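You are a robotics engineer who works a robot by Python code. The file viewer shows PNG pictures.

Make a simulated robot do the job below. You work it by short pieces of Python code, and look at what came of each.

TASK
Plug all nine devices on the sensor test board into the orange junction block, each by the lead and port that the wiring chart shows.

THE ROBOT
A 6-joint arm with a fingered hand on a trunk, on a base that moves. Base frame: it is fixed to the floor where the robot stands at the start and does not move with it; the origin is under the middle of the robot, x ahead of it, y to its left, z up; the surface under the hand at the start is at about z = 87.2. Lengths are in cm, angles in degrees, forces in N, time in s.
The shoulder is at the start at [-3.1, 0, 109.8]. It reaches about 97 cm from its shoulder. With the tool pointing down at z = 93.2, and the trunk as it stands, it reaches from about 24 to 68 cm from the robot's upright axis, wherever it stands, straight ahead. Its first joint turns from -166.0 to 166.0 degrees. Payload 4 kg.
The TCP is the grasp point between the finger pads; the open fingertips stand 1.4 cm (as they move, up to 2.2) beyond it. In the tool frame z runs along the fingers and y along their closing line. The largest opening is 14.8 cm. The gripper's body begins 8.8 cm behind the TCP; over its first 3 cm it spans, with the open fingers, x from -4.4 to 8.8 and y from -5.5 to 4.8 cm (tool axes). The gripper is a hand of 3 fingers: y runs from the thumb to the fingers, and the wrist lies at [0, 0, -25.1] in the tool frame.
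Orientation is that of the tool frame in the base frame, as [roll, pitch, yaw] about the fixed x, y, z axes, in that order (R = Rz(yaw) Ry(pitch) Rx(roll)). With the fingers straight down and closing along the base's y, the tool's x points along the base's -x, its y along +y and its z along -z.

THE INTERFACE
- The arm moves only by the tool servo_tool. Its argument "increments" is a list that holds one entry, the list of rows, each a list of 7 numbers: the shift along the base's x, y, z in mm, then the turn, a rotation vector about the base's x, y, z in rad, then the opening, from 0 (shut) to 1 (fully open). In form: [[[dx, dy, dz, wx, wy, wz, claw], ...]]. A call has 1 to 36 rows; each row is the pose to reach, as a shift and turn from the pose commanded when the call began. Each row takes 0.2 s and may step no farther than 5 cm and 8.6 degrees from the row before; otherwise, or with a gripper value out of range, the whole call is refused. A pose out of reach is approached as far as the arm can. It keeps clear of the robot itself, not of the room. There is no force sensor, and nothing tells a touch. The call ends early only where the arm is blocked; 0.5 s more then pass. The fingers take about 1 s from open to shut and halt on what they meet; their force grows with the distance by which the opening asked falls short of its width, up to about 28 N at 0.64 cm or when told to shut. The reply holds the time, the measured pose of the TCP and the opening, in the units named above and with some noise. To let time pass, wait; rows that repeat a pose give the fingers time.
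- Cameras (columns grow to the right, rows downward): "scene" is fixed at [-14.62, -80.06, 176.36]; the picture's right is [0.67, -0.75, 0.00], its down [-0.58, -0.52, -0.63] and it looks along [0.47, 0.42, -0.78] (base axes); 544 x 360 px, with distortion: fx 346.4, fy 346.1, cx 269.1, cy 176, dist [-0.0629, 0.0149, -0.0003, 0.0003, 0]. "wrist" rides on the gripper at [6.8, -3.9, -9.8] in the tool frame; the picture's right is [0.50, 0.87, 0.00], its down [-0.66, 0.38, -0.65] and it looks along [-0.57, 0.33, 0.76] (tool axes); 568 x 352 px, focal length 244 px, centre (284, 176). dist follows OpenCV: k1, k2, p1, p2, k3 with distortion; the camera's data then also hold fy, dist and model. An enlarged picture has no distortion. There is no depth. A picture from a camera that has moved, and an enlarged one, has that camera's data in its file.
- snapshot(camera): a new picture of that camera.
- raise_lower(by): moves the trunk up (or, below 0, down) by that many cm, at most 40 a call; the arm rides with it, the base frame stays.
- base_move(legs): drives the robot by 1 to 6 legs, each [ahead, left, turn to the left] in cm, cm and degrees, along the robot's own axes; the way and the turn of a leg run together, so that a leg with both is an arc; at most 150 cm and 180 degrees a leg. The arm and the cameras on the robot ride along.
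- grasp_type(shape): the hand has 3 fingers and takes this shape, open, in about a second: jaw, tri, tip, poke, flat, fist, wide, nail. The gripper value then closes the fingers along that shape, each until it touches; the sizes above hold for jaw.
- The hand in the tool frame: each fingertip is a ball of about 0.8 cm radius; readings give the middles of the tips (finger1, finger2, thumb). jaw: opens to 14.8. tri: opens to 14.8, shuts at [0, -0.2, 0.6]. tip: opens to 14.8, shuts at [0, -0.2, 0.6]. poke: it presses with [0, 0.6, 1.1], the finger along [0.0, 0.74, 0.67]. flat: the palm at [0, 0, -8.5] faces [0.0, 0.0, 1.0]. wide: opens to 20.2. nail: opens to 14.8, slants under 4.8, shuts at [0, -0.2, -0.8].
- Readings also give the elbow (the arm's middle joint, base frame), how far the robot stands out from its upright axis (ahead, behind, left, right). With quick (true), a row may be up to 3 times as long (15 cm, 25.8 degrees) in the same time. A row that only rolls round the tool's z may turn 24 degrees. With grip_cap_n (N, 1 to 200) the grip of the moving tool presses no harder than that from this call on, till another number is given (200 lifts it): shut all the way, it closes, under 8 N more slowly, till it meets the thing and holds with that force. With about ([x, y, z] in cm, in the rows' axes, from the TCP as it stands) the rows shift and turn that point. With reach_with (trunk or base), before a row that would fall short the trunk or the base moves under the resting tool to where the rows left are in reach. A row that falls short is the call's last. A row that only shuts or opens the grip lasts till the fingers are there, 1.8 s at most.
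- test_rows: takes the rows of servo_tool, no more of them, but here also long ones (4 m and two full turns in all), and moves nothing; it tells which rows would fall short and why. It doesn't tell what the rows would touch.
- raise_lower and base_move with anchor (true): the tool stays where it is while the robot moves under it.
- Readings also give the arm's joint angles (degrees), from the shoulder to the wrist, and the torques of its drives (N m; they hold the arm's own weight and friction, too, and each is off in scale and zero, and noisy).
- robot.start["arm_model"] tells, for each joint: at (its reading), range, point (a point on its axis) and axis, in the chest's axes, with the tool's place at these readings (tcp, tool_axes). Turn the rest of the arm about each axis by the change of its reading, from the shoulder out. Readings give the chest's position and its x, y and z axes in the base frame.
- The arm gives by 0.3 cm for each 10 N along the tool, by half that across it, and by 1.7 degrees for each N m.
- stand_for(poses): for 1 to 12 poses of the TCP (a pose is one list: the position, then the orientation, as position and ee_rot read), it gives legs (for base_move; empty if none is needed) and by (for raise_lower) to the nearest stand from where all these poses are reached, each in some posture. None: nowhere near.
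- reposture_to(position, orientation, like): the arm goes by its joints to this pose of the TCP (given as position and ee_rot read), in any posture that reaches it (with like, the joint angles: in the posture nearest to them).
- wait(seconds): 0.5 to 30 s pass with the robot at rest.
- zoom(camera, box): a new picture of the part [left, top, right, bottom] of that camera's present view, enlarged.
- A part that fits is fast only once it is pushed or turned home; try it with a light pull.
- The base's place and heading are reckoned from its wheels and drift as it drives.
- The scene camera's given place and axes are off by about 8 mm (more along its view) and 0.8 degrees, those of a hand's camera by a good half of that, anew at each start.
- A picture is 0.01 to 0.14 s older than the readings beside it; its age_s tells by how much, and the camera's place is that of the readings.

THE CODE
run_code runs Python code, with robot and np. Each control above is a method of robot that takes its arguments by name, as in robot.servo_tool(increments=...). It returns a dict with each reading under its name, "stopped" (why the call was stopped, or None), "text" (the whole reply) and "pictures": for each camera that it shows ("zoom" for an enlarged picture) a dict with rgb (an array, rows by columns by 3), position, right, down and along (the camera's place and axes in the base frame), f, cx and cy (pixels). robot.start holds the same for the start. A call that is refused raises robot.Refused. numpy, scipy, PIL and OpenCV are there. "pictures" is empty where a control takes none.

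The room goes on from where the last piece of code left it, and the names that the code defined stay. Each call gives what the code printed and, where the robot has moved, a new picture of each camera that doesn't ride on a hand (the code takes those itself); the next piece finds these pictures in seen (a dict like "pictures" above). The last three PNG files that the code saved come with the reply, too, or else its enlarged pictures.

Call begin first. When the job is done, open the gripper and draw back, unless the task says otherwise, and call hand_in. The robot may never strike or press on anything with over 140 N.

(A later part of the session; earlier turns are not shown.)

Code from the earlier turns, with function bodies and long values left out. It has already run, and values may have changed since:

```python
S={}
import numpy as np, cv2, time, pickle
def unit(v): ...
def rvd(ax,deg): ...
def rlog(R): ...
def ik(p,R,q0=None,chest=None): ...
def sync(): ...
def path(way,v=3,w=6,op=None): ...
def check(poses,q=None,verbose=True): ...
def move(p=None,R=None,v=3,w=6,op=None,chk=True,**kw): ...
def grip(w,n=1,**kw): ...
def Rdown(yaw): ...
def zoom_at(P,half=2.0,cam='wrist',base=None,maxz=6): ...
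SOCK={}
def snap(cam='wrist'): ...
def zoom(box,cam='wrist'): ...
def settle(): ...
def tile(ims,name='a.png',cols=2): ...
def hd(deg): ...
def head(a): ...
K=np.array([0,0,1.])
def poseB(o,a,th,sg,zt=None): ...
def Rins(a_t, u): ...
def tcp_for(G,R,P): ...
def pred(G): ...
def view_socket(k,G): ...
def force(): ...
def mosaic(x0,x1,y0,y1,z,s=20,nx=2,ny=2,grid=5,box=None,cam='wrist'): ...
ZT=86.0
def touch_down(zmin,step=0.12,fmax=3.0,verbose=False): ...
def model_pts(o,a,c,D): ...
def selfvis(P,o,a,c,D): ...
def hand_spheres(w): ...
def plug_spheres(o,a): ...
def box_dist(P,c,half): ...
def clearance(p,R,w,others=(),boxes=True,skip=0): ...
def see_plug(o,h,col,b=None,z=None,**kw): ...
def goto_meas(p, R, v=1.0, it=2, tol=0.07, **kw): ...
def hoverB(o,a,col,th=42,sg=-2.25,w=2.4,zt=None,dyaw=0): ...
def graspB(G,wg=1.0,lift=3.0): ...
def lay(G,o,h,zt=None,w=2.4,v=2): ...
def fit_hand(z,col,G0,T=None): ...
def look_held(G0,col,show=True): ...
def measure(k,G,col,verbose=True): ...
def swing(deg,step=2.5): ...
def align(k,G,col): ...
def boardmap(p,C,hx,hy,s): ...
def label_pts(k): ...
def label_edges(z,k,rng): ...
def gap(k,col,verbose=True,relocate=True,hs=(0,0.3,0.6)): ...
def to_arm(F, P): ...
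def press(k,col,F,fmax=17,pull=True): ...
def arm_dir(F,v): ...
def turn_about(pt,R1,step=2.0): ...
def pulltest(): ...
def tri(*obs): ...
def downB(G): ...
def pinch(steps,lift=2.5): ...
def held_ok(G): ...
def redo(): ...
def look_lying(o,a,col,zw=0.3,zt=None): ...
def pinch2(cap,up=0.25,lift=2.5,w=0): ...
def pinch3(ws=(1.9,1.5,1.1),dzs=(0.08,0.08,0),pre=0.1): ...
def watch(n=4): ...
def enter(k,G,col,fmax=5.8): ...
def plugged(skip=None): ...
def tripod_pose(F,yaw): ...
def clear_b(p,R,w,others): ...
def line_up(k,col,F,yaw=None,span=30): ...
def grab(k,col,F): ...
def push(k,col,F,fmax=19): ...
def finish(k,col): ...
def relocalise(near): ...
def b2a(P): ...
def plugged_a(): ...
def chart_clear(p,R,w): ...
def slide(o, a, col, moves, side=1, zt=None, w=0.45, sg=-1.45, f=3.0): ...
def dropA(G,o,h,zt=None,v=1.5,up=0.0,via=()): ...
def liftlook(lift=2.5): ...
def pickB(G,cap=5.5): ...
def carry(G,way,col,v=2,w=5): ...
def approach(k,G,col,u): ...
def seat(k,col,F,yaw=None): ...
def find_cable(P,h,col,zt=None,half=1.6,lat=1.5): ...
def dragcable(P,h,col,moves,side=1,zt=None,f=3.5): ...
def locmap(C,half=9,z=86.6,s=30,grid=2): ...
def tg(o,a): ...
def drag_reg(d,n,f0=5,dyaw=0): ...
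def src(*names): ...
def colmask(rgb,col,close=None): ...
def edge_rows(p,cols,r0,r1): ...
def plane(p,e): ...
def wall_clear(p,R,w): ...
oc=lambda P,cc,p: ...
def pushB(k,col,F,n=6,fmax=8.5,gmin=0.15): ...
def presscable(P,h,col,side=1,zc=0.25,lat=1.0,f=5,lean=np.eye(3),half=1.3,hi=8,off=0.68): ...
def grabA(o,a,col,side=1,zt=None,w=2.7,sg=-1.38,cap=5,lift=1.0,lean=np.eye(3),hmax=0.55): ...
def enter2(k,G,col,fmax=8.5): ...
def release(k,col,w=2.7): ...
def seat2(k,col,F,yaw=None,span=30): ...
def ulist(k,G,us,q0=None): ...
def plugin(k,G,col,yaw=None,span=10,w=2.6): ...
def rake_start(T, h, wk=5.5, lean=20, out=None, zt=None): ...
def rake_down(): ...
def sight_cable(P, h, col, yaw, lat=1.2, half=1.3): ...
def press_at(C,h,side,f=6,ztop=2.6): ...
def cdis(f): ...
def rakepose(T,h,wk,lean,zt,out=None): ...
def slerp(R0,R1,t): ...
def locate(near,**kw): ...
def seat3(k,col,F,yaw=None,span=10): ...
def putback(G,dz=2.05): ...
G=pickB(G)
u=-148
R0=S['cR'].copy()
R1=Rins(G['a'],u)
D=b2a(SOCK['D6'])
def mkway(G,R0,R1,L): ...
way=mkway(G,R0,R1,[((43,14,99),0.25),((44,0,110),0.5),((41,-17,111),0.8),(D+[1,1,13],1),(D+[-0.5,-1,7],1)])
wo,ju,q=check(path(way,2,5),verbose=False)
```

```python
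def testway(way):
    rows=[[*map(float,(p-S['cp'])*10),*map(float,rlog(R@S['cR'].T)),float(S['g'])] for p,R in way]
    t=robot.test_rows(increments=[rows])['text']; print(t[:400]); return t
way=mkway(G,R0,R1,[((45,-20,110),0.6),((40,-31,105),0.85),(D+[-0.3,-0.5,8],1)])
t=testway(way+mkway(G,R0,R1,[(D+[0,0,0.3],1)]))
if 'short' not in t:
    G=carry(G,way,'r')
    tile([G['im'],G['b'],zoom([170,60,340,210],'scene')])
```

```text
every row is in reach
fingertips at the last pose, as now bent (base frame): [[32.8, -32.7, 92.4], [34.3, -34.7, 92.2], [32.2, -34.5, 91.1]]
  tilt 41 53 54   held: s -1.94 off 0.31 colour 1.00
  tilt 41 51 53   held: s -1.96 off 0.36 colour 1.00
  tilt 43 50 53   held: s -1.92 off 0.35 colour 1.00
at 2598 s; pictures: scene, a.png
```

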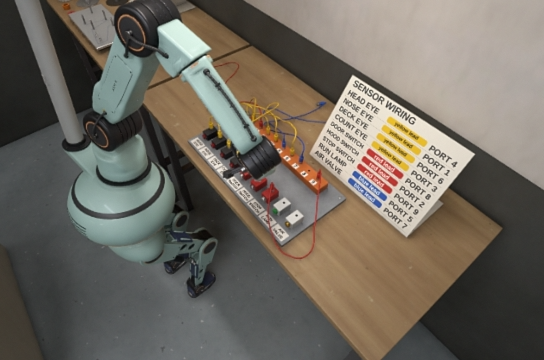

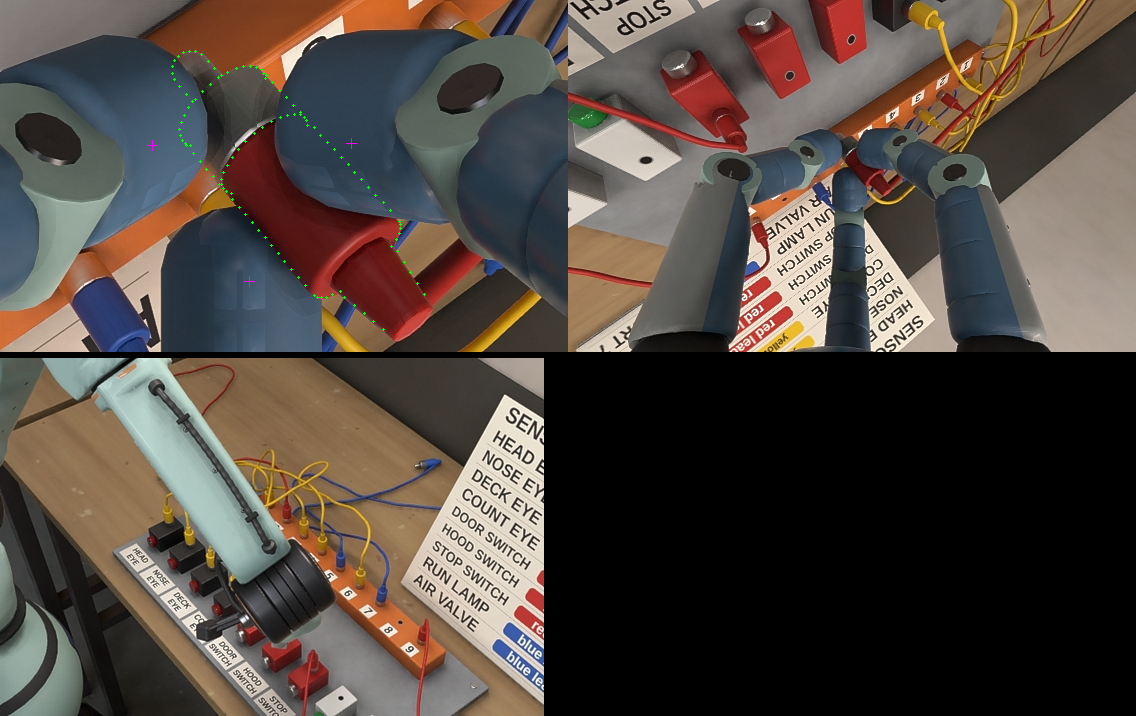

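```python
G=approach('D6',G,'r',u)
F=enter2('D6',G,'r',fmax=11)
print(F['ok'],F['gap'],F['a'],force())
```

```text
rings ['D6', 'D5', 'D8', 'P8'] labels ['D7', 'P7', 'P8'] 70 rot [ 0.02 -0.04 -0.03] shift [ 0.03  0.04 -0.02] res 0.3
inl 51 54 spread 0.01 plug o [-0.12  -0.262  2.353] a [-0.061 -0.653  0.755] tilt 41.0 | tips s [-1.988 -1.915 -0.695] dist [1.259 1.274 1.972]
  seat [0.173 0.181 3.016] tip [0.203 0.175 2.267] axis [ 0.039 -0.009 -0.999]
rings ['D6', 'D5', 'D8', 'P8'] labels ['D7', 'P7', 'P8'] 63 rot [-0.   -0.06  0.01] shift [0.01 0.06 0.01] res 0.3
inl 54 57 spread 0.0 plug o [ 0.061 -0.325  2.196] a [-0.009 -0.658  0.753] tilt 41.2 | tips s [-1.986 -1.871 -0.598] dist [1.187 1.172 1.818]
  seat [-0.123 -0.03   2.087] tip [-0.149  0.003  1.338] axis [-0.034  0.044 -0.998]
rings ['D6', 'D5', 'D8', 'P8'] labels ['D7', 'P6', 'P8'] 50 rot [ 0.01 -0.07  0.04] shift [-0.02  0.15  0.06] res 0.4
inl 49 52 spread 0.01 plug o [-0.13  -0.305  2.312] a [-0.041 -0.67   0.741] tilt 42.2 | tips s [-1.972 -1.893 -0.648] dist [1.195 1.186 1.93 ]
  seat [ 0.125 -0.096  1.412] tip [ 0.13  -0.121  0.663] axis [ 0.007 -0.033 -0.999]
   held: s -1.93 off 0.42 colour 1.00
start [-0.02 -0.03] 1.17
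   [ 0.11 -0.03] 0.77 [ 0.6 -0.   0.5]
   [0.02 0.02] 0.76 [0.6 0.2 1.7]
   [-0.07 -0.09] 0.66 [0.1 0.1 4. ]
   [ 0.18 -0.04] 0.41 [ 0.3 -0.6  4.5]
   [ 0.19 -0.01] 0.38 [-0.3 -0.6  6.3]
rings ['D5', 'P8'] labels ['D6', 'D7', 'P6', 'P8'] 70 rot [ 0.1  -0.17  0.03] shift [-0.07  0.07  0.07] res 0.4
gap D6 [-0.03  0.05  0.59] axis [ 0.03 -0.06 -1.  ] inl 43 48 [(0.59, 43), (0.62, 43), (0.61, 43), (0.52, 29), (0.71, 30)]
[-0.3 -0.2  8.6] gap 0.48 [ 0.01 -0.02] 45 tipz [2.28 2.19 0.95] s 1.75 w 1.17
[-0.8 -0.4 10.4] gap 0.48 [ 0.02 -0.01] 45 tipz [2.24 2.19 0.96] s 1.73 w 1.17
[ 0.1 -0.8 11.1] gap 0.45 [ 0.03 -0.02] 43 tipz [2.13 2.09 0.96] s 1.66 w 1.11
True 0.4467219952983328 [ 0.033 -0.02  -0.999] [ 0.099 -0.797 11.09 ]
at 2610 s; pictures: scene, a.png
```

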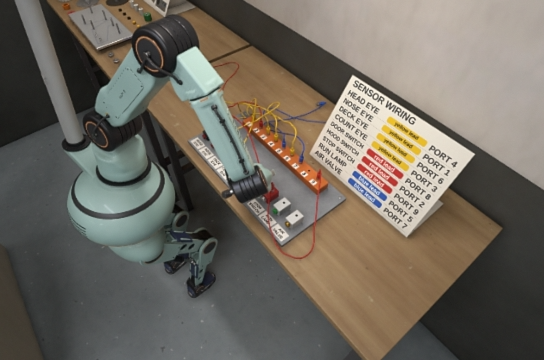

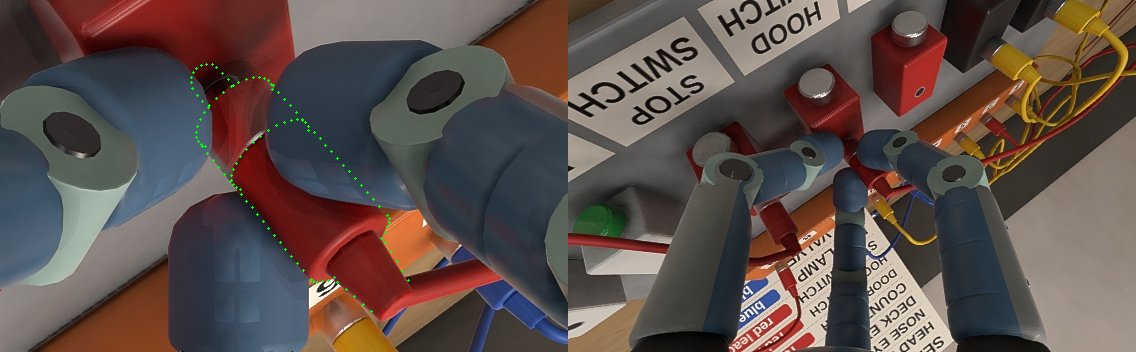

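```python
F=release('D6','r',w=2.6)
if F['gap']<0.75 and F['a'][2]<-0.94 and F['nin']>35: F=seat3('D6','r',F,yaw=35,span=20)
else: tile([F['im'],snap()])
```

```text
rings ['D5', 'P8'] labels ['D7', 'P6', 'P8'] 56 rot [ 0.02 -0.2  -0.05] shift [-0.08  0.03  0.1 ] res 0.2
gap D6 [0.05 0.02 0.47] axis [-0.07 -0.03 -1.  ] inl 91 98 [(0.47, 91), (0.47, 90), (0.47, 91)]
yaw 35 clear 0.5
rings ['D5', 'D9', 'P8'] labels ['D6', 'D7', 'D8', 'P6', 'P5'] 106 rot [-0.05 -0.09  0.  ] shift [ 0.03  0.07 -0.03] res 0.3
gap D6 [0.06 0.01 0.4 ] axis [-0.1  -0.02 -0.99] inl 71 86 [(0.4, 71), (0.39, 69), (-1.79, 5), (0.32, 45)]
   in tool [-0.1  -0.09  0.6 ] [ 0.03 -0.02  1.  ]
grab 1.6 [ 1.13  0.72  0.37 -1.16  0.58  0.44  0.09 -1.17  0.46]
gap D6 [ 0.02 -0.    0.39] axis [-0.04  0.   -1.  ] inl 30 31 [(0.39, 29), (0.39, 29), (0.39, 30), (0.39, 29)]
   centre [0.11 0.09 2.61]
push [(0.04, 3.5), (0.11, 8.0), (0.22, 10.1), (0.38, 9.7), (0.71, 9.7), (0.79, 14.3), (0.83, 17.6), (0.82, 22.0)] [-1.  -4.8 22. ] [ 0.   -0.1  -0.74]
rings ['D5', 'D8', 'P8'] labels ['D6', 'D7', 'D8', 'P6', 'P5'] 106 rot [-0.04 -0.14 -0.  ] shift [0.14 0.15 0.04] res 0.5
gap D6 [-0.  0.  0.] axis [ 0.01 -0.02 -1.  ] inl 27 28 [(0.0, 27), (0.0, 27), (0.69, 15), (0.0, 27), (-0.01, 27)]
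pull True [(0.04, 13.7), (0.12, 8.3), (0.08, 3.5), (0.1, 3.3), (0.11, 1.6), (0.13, 0.6), (0.24, -1.8), (0.27, -6.7)]
  back [ 0.3 -2.4  7.4] 0.18
rings ['D9', 'P8'] labels ['D6', 'D7', 'D8', 'P6', 'P5'] 116 rot [-0.03 -0.06  0.06] shift [0.04 0.16 0.06] res 0.3
gap D6 [-0.  0.  0.] axis [ 0.02 -0.03 -1.  ] inl 77 88 [(0.0, 75), (0.0, 77)]
DONE D6
at 2632 s; pictures: scene, a.png
```

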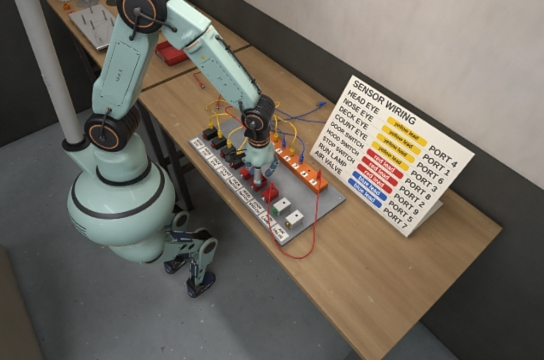

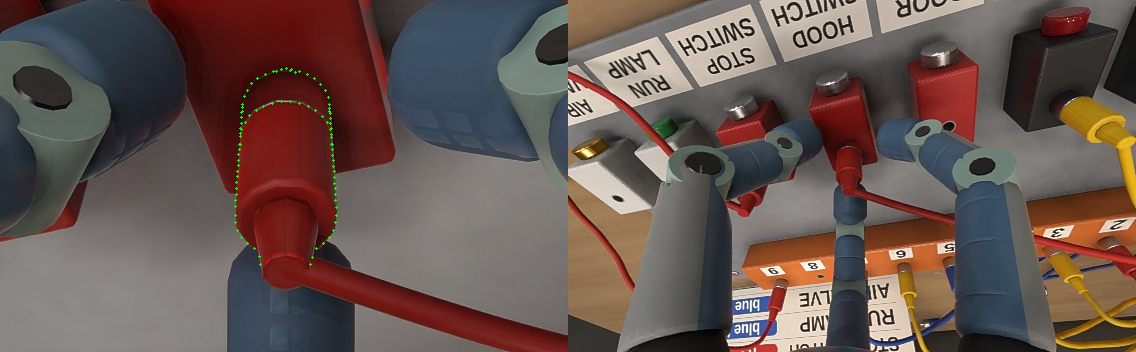

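```python
move(S['cp']+[0,0,13],None,v=1,op=4.5)
move([42,-20,118],Rdown(60),op=14.8); settle()
m=mosaic(26,76,-50,6,92,s=16,nx=2,ny=2); m.save('b.png')
move([50,-4,121],rvd([0,1,0],8)@Rdown(60),op=14.8); settle()
m=mosaic(40,86,-42,32,86.6,s=15,nx=3,ny=2); m.save('a.png')
```

```text
at 2640 s; pictures: scene, b.png, a.png
```

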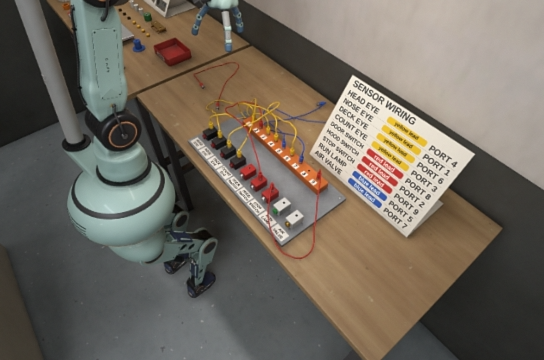

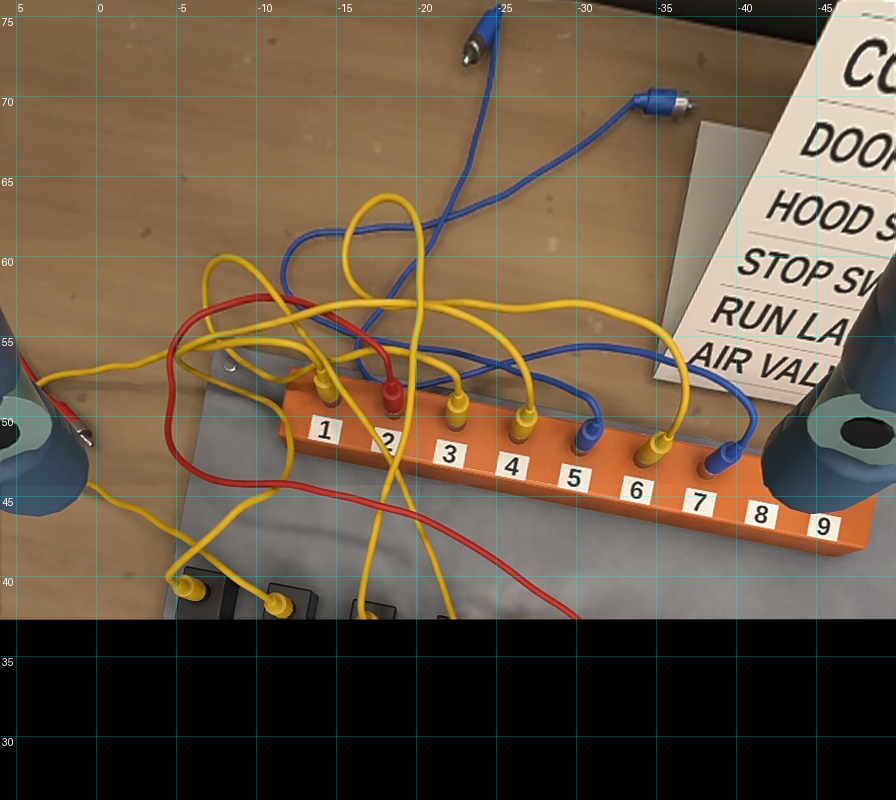

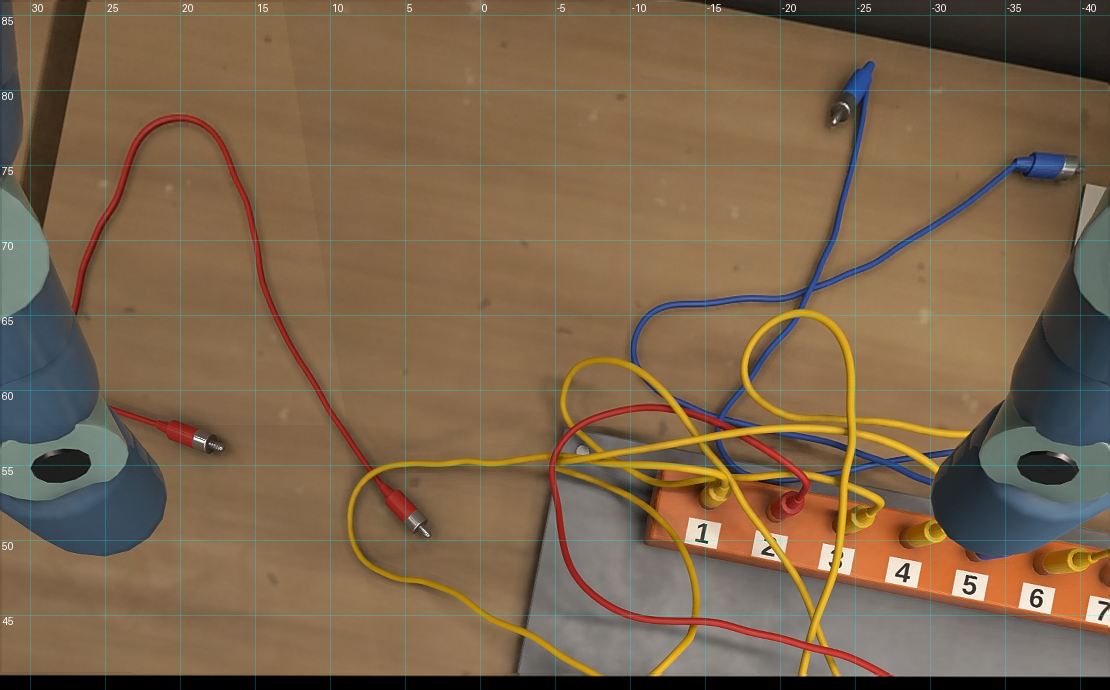

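```python
move([44,-4,112],Rdown(60),op=14.8); settle()
b=snap(); z1=zoom_at([54,-8,91],9,base=b)
move([60,0,108],rvd([0,1,0],20)@Rdown(150),op=14.8) if False else None
move([46,8,106],rvd([1,0,0],-25)@Rdown(60),op=14.8); settle()
b2=snap(); z2=zoom_at([54,-10,91],9,base=b2)
tile([b,z1,b2,z2])
```

```text
at 2644 s; pictures: scene, a.png
```

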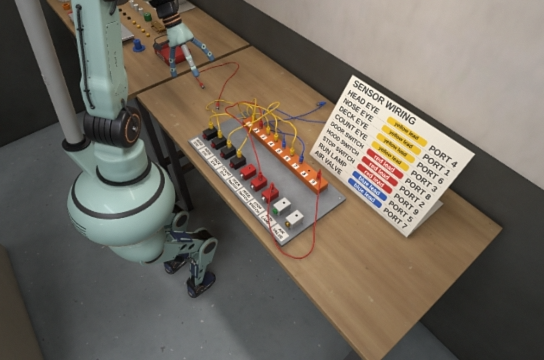

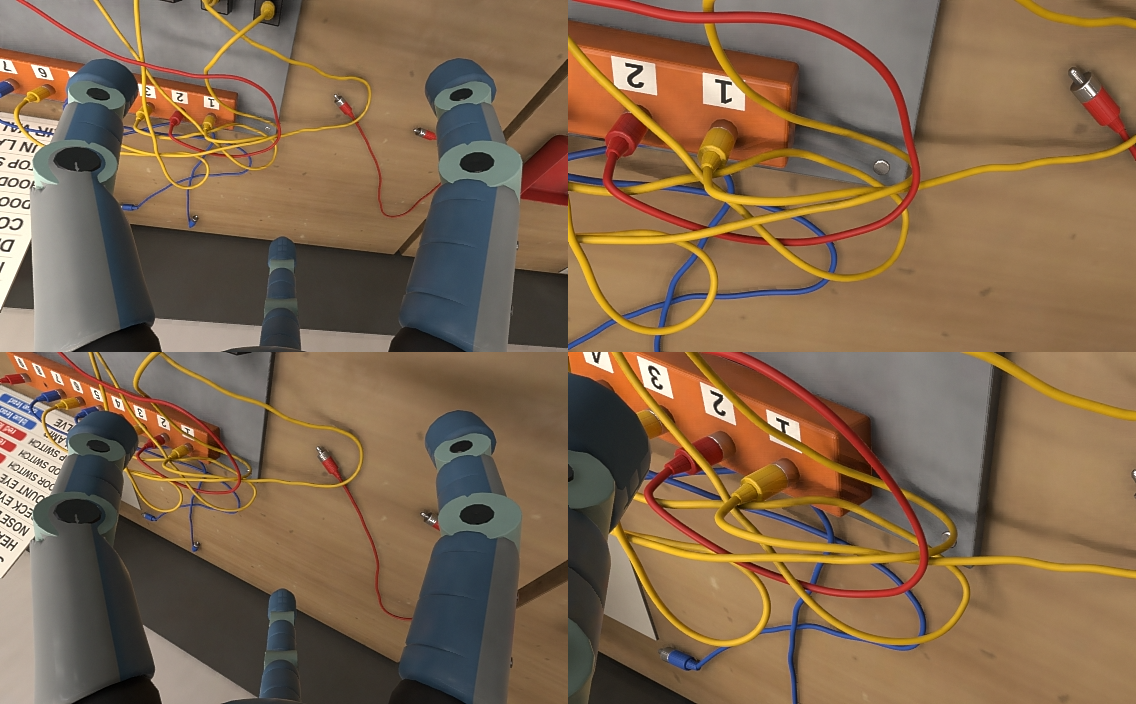

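```python
z1=zoom_at([55,-6,89.5],3.5)
move([70,-3,101],rvd([0,1,0],25)@Rdown(-100),op=14.8) if False else None
move([44,3,103],rvd([0,1,0],-20)@Rdown(90),op=14.8); settle()
b2=snap(); z2=zoom_at([55,-7,90],5,base=b2)
z3=zoom([215,88,270,128],'scene')
tile([z1,b2,z2,z3])
```

```text
at 2646 s; pictures: scene, a.png
```

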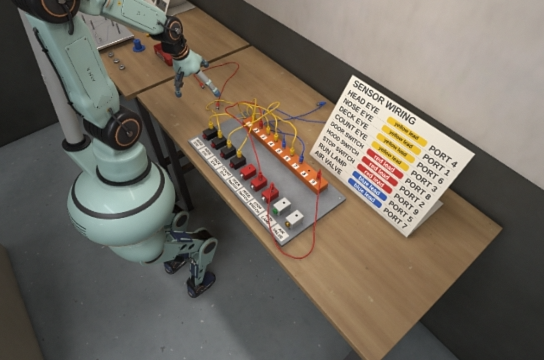

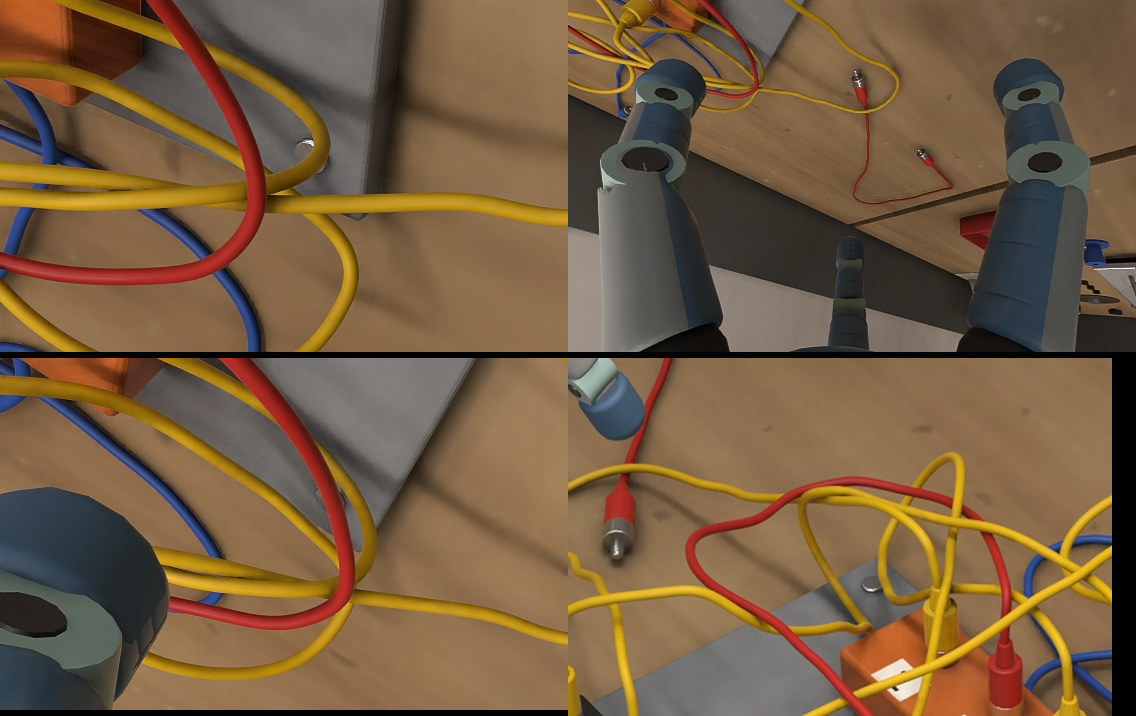

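```python
move([56,12,108],Rdown(20),v=2,op=5.5)
im=rake_start([63.5,15.5],-50)
rake_down(); drag_reg([5,-8],10,f0=2.5); z1=zoom([185,50,300,140],'scene')
drag_reg([4,-7],9,f0=2.5); z2=zoom([185,50,300,140],'scene')
tile([im,z1,z2,snap()])
```

```text
clear {} chart 44.28 wall 22.93
True [0.108 0.108 0.082]
drag [70.52  5.26 88.67] [-1.3  1.5  2. ]
drag [74.43 -1.65 88.66] [-1.1  2.8  2.3]
at 2672 s; pictures: scene, a.png
```

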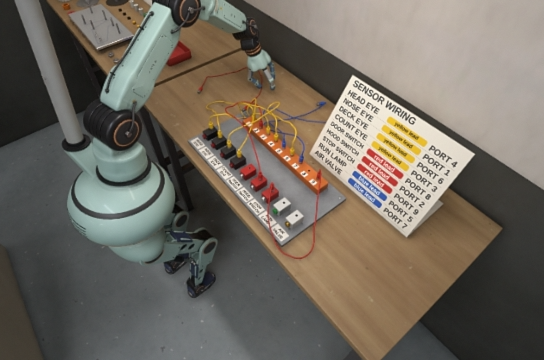

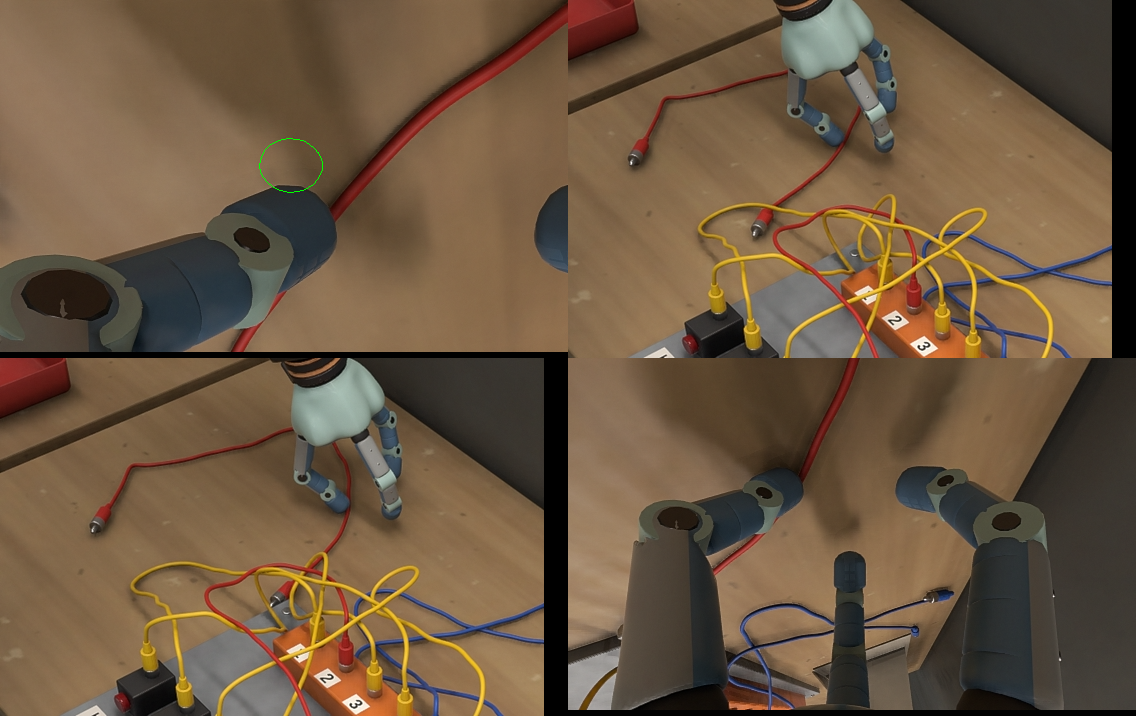

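```python
print(wall_clear(S['p']+[7,0,0],S['R'],5.5))
drag_reg([6,0.5],8,f0=2.5)
m=mosaic(45,90,-20,34,86.5,s=14,nx=1,ny=1,cam='scene'); tile([m,snap()])
```

```text
4.78
drag [80.47 -1.32 88.65] [-2.8  1.5  1.8]
at 2680 s; pictures: scene, a.png
```

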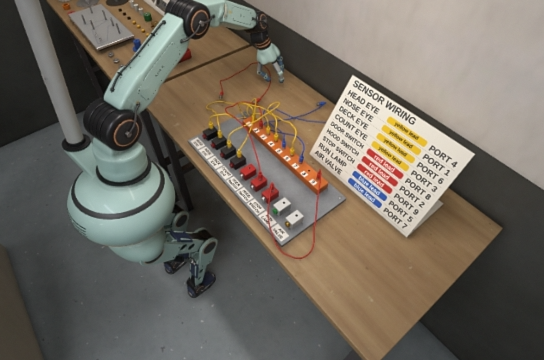

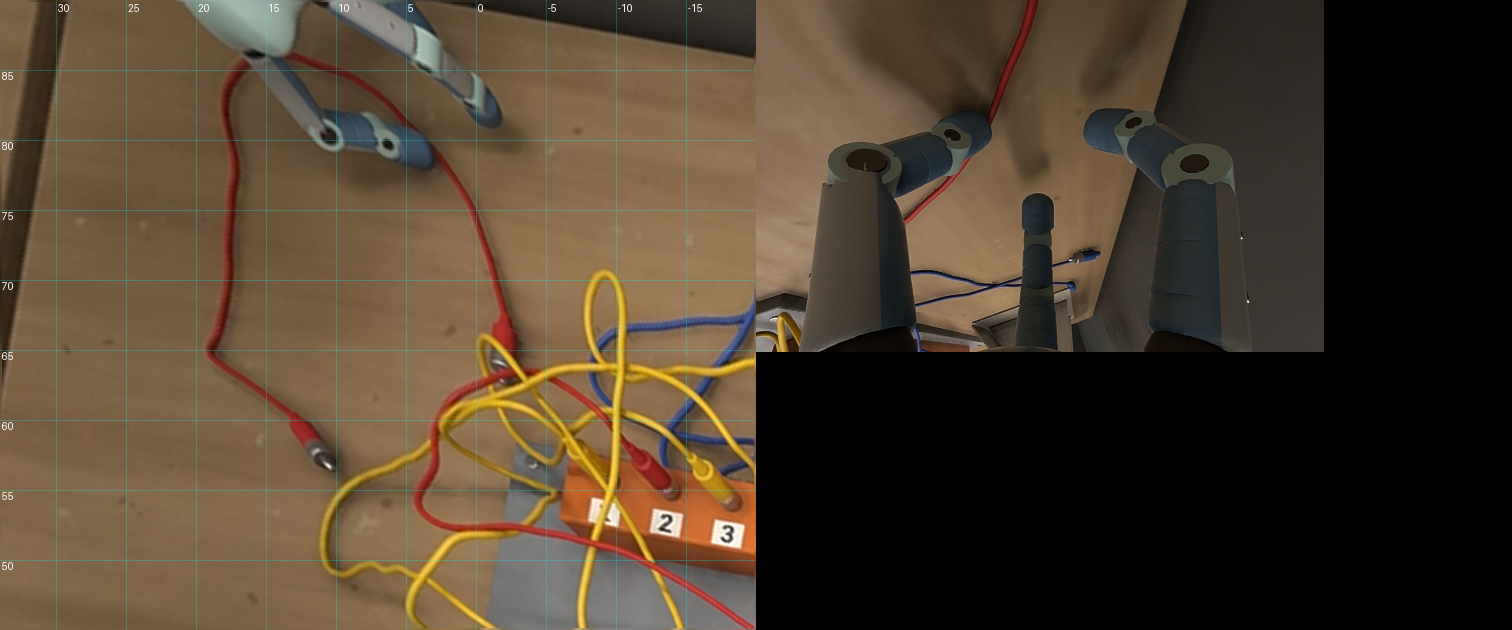

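```python
drag_reg([-1.0,1.0],3,f0=1.5)
move(S['cp']+[-0.5,0.5,2.5],None,v=0.6); move(S['cp']+[-6,0,14],None,v=2)
move([56,2,116],rvd([0,1,0],0)@Rdown(80),op=14.8); settle()
m=mosaic(45,90,-24,30,86.5,s=17,nx=2,ny=2); m.save('a.png')
```

```text
drag [79.71 -0.37 88.52] [ 3.  -0.9 -0.1]
at 2691 s; pictures: scene, a.png
```

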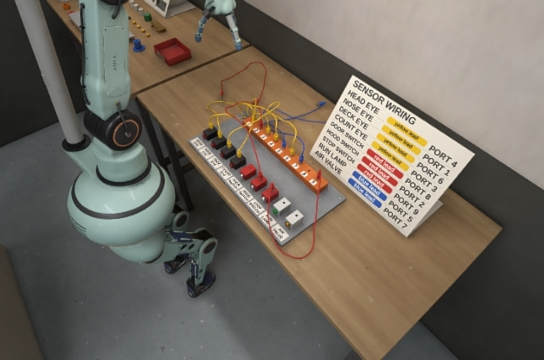

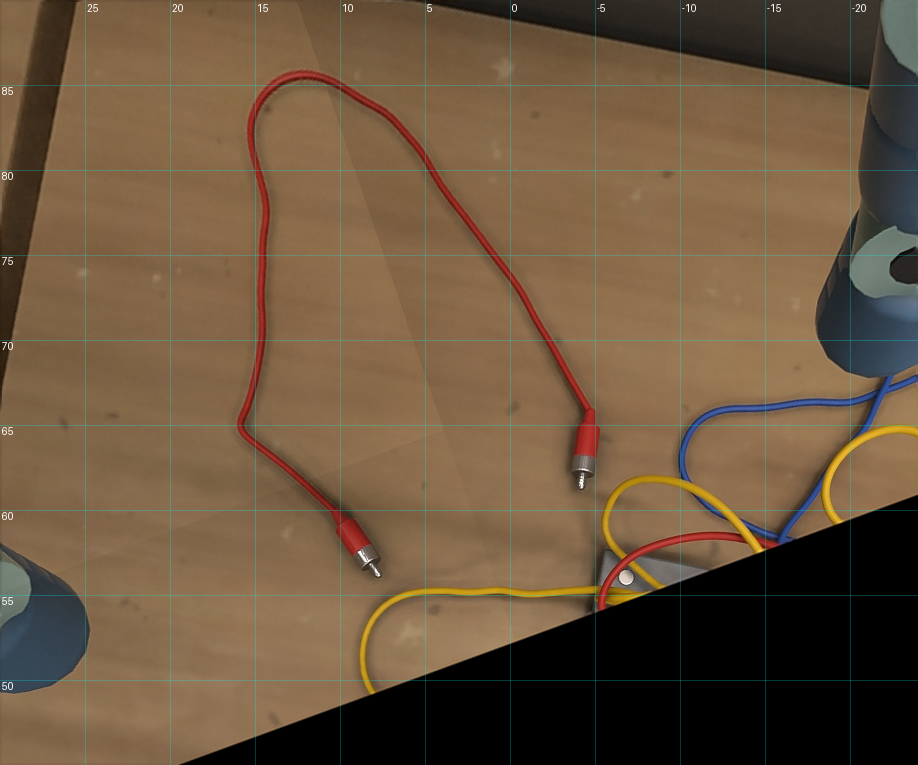

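```python
P=see_plug([62.1,-4.2],172,'r'); o,a=P['o'],P['a']
for dy in(0,10,20):
    p,R=poseB(o,rvd(K,dy)@a,39,-2.05); q,e=ik(p,R,[0,50,0,70,0,100,0]); print(dy,np.round(q),round(e,2),'wall',wall_clear(p,R,2.4),wall_clear(p+[0,0,8],R,2.4))
p,R=poseB(o,a,39,-2.05); testway([(p+[0,0,10],R),(p,R)]); src('wall_clear'); P['im'].save('a.png')
```

```text
plug [62.05 -4.21 86.68] head 172.3 inl 104 122
0 [  4.  69.   0.  33.   2. 115.   2.] 2.04 wall 1.91 1.91
10 [  1.  69.   0.  33.  -4. 115.  -5.] 1.96 wall 2.36 2.36
20 [ -2.  69.   0.  33. -11. 115. -13.] 1.51 wall 3.44 3.44
would fall short: row 1, 2 (row 1: joint 5 at its end (1 is at the shoulder); short by 4.9 cm and 23.0 degrees; no clear posture reaches the last pose from here; it does with the base 10.0 cm ahead and 0.0 to the left; it does with the tool turned by [10.0, -23.0, -16.0] degrees about the base axes; with reach_with the robot looks for a place from which the rows are in reach)
fingertips at the las
# wall_clear None 1
None
at 2691 s; pictures: scene, a.png
```

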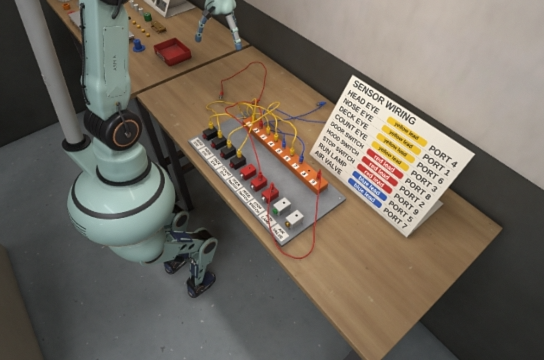

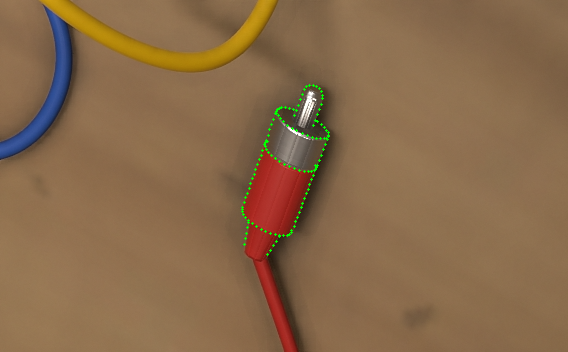

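```python
move([63,-3,104],Rdown(82),v=2,op=2.7)
G=grabA(o,a,'r',side=-1,w=2.5,lift=1.0)
tile([G['im0'],G['im'],snap()])
```

```text
chart 26.99 wall 21.93
lying [62.12 -4.34 86.61] head 171.9 az 0.0 inl 100 108
touch True [ 0.08  0.19 -0.03]
grabA 1.78 [ 1.17  0.81  0.44 -1.29  0.84  0.61 -0.01 -1.67  0.55]
inl 56 78 plug o [ 0.43  -0.063  2.923] a [ 0.918 -0.006  0.396] tilt 66.7 | tips s [-0.255 -2.574 -1.335] dist [2.687 1.712 2.573]
at 2705 s; pictures: scene, a.png
```

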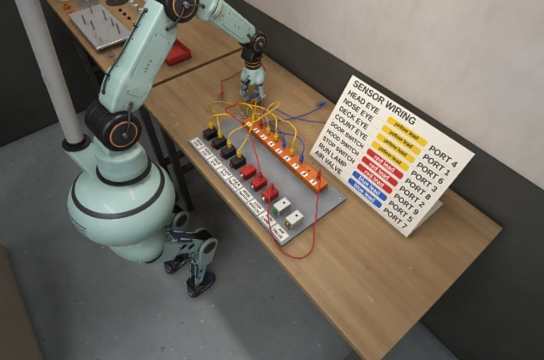

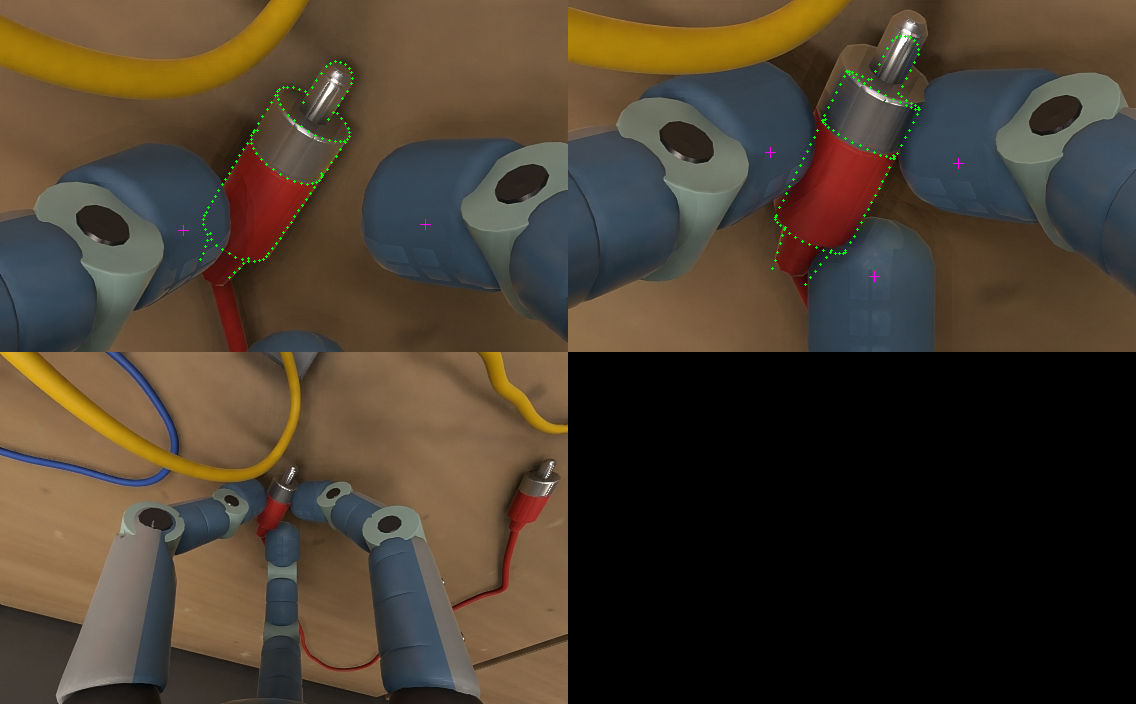

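```python
G['o']=np.array([1.3,-0.3,0.7])
o=dropA(G,[70.5,-13],-108,via=[(S['cp']+[4,-1.0,0.3],S['cR'])],v=1.2)
move(S['cp']+[-3,0,7],Rdown(120),v=2,op=8); settle()
P=see_plug(o[:2],-108,'r'); o,a=P['o'],P['a']
tile([P['im'],zoom([185,45,330,150],'scene')])
p,R=poseB(o,a,39,-2.05); print(wall_clear(p,R,2.4)); testway([(p+[0,0,10],R),(p,R)])
```

```text
Traceback (most recent call last):
  File "code311", line 2, in <module>
    o=dropA(G,[70.5,-13],-108,via=[(S['cp']+[4,-1.0,0.3],S['cR'])],v=1.2)
RuntimeError: path not feasible 0.52 5.1 [   9.   42.    0.   75.    0.   54. -172.]
at 2705 s; pictures: none, as the robot has not moved
```

```python
o=dropA(G,[70.5,-13],-114,via=[(S['cp']+[4,-1.0,0.3],S['cR'])],v=1.2)
move(S['cp']+[-3,0,7],Rdown(120),v=2,op=8); settle()
P=see_plug(o[:2],-114,'r'); o,a=P['o'],P['a']
tile([P['im'],zoom([185,45,330,150],'scene')])
p,R=poseB(o,a,39,-2.05); print(wall_clear(p,R,2.4)); testway([(p+[0,0,10],R),(p,R)])
```

```text
plug [ 70.64 -13.53  86.67] head -107.7 inl 90 120
10.26
every row is in reach
fingertips at the last pose, as now bent (base frame): [[67.6, -9.3, 85.7], [75.6, -11.9, 85.6], [70.3, -14.9, 91.2]]
at 2715 s; pictures: scene, a.png
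```

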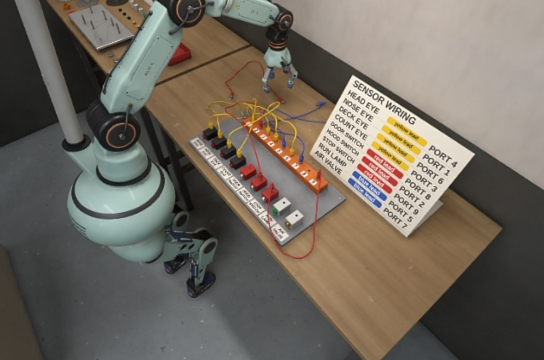

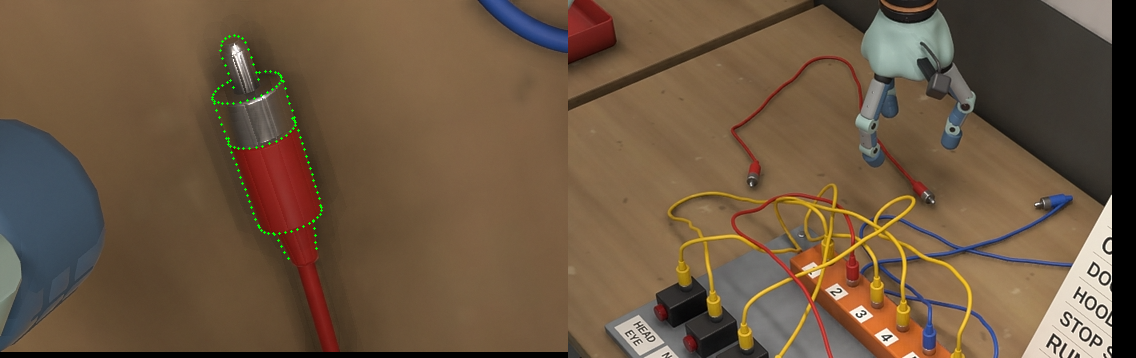

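```python
move([58,4,114],Rdown(80),op=14.8,v=2.5); settle()
m=mosaic(45,90,-24,30,86.5,s=15,nx=2,ny=2); m.save('a.png')
```

```text
at 2718 s; pictures: scene, a.png
```

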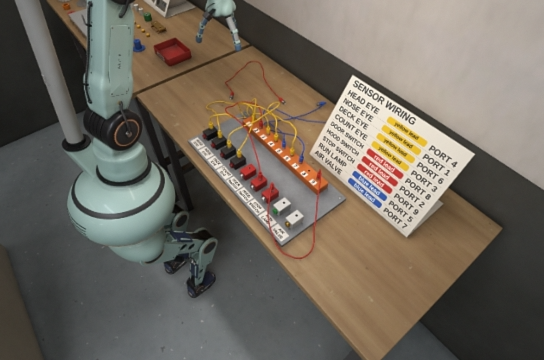

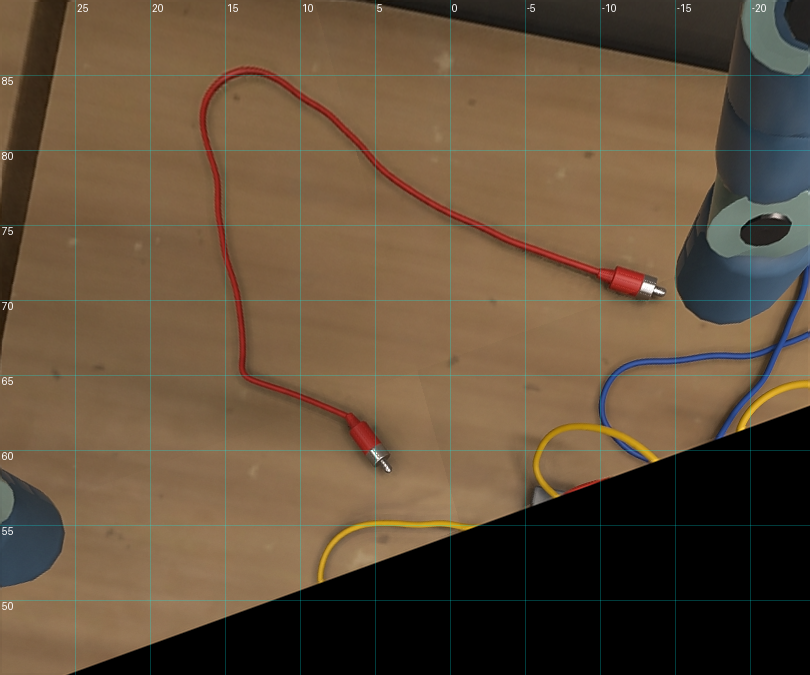

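```python
P=see_plug([59.2,4.6],-146,'r'); o,a=P['o'],P['a']
for dy in(0,8,15):
    p,R=poseB(o,rvd(K,dy)@a,39,-2.05); q,e=ik(p,R,[0,50,0,70,0,100,0]); print(dy,np.round(q),round(e,2),'wall',wall_clear(p,R,2.4))
    testway([(p+[0,0,6],R),(p,R)])
```

```text
plug [59.23  4.56 86.67] head -144.0 inl 107 123
0 [-16.  64.   0.  48. -19. 108. -19.] 0.0 wall 12.59
every row is in reach
fingertips at the last pose, as now bent (base frame): [[58.5, 12.8, 84.3], [66.9, 1.2, 84.3], [56.4, 2.5, 93.9]]
8 [-18.  61.   0.  54. -24. 104. -22.] 0.0 wall 14.86
every row is in reach
fingertips at the last pose, as now bent (base frame): [[57.3, 12.6, 84.3], [67.3, 2.3, 84.3], [56.7, 2.1, 93.9]]
15 [-20.  59.   0.  59. -27. 100. -25.] 0.0 wall 17.06
every row is in reach
fingertips at the last pose, as now bent (base frame): [[56.4, 12.3, 84.3], [67.5, 3.3, 84.3], [57.0, 1.8, 93.9]]
at 2718 s; pictures: scene, 6226_zoom.png
```

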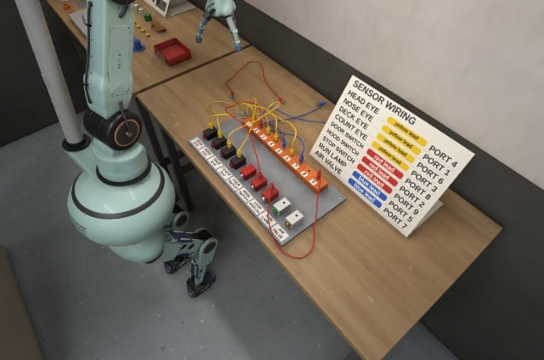

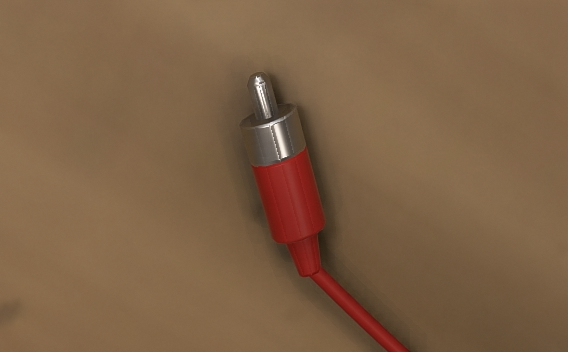

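```python
p,R=poseB(o,a,39,-2.15)
move(p+[-2,0,10],rvd(hd(head(a)+90),8)@R,op=3,v=2)
G=hoverB(o,a,'r',th=39,sg=-2.15)
G=pickB(G)
tile([G['im0'],G['im'],G['b']])
ulist('D5',G,[-130,-145,-160,-175,170,155])
```

```text
lying [59.14  4.48 86.66] head -143.3 az -0.0 inl 42 47
lying [59.23  4.56 86.66] head -144.0 az -0.01 inl 84 89
touch True rel [ 0.13 -0.05  0.02] dz 0.02 [ 0.9 -0.1  5.2]
pinch 1.39 [ 1.34  0.7   0.58 -1.25  0.63  0.58 -0.02 -1.16  0.5 ]
   up 1.55 [ 1.32  0.42  0.47 -1.21  0.48  0.47  0.07 -0.99  0.26]
inl 50 51 spread 0.0 plug o [ 0.058 -0.643  2.178] a [ 0.003 -0.615  0.789] tilt 37.9 | tips s [-1.997 -2.041 -1.299] dist [1.285 1.273 1.453]
   held: s -2.02 off 0.19 colour 1.00
-130 plugs 1.06 blk 0.39 chart 20.59 q [  70.   28.    0.  119.   45.   63. -156.] 0.0
-145 plugs 2.22 blk 0.39 chart 21.42 q [  72.   24.    0.  126.   55.   58. -153.] 0.0
-160 plugs 2.01 blk 0.39 chart 21.78 q [  74.   21.    0.  134.   67.   52. -152.] 0.0
-175 plugs 1.82 blk 0.39 chart 22.05 q [  73.   17.    0.  142.   81.   46. -153.] 0.0
170 plugs 1.99 blk 0.39 chart 22.33 q [  71.   14.    0.  147.   96.   41. -151.] 0.6
155 plugs 1.89 blk 0.39 chart 22.5 q [  66.   11.    0.  147.  102.   33. -138.] 2.7
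at 2735 s; pictures: scene, a.png
```

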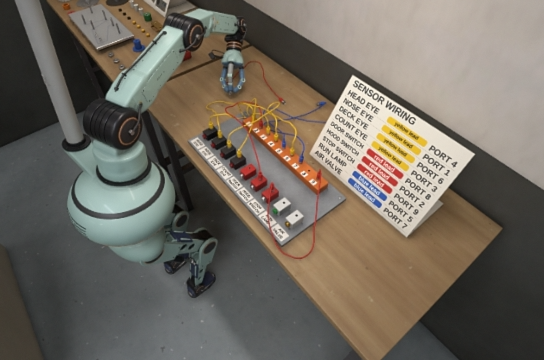

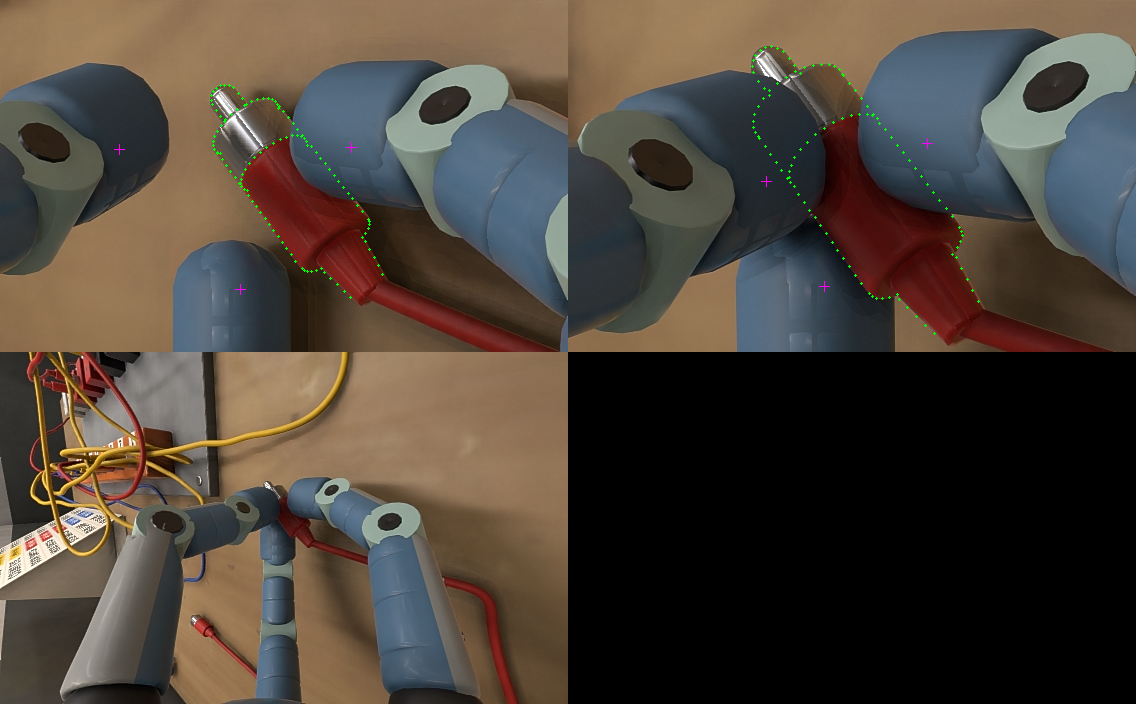

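```python
G=putback(G); S['pk']['sg']=-2.15
G=pickB(G)
tile([G['im0'],G['im'],G['b']])
```

```text
lying [59.11  4.61 86.69] head -144.9 az -0.01 inl 79 87
lying [59.15  4.6  86.65] head -144.8 az -0.01 inl 83 87
touch True rel [ 0.06 -0.03 -0.19] dz 0.14 [-0.3  0.4  3. ]
pinch 1.45 [ 1.27  0.73  0.42 -1.28  0.57  0.54 -0.03 -1.24  0.51]
   up 1.43 [ 1.39  0.44  0.53 -1.14  0.42  0.48 -0.03 -0.85  0.33]
inl 48 54 spread 0.0 plug o [ 0.071 -0.757  2.294] a [-0.023 -0.595  0.804] tilt 36.5 | tips s [-2.16  -2.13  -1.521] dist [1.273 1.267 1.25 ]
   held: s -2.14 off 0.11 colour 1.00
at 2749 s; pictures: scene, a.png
```

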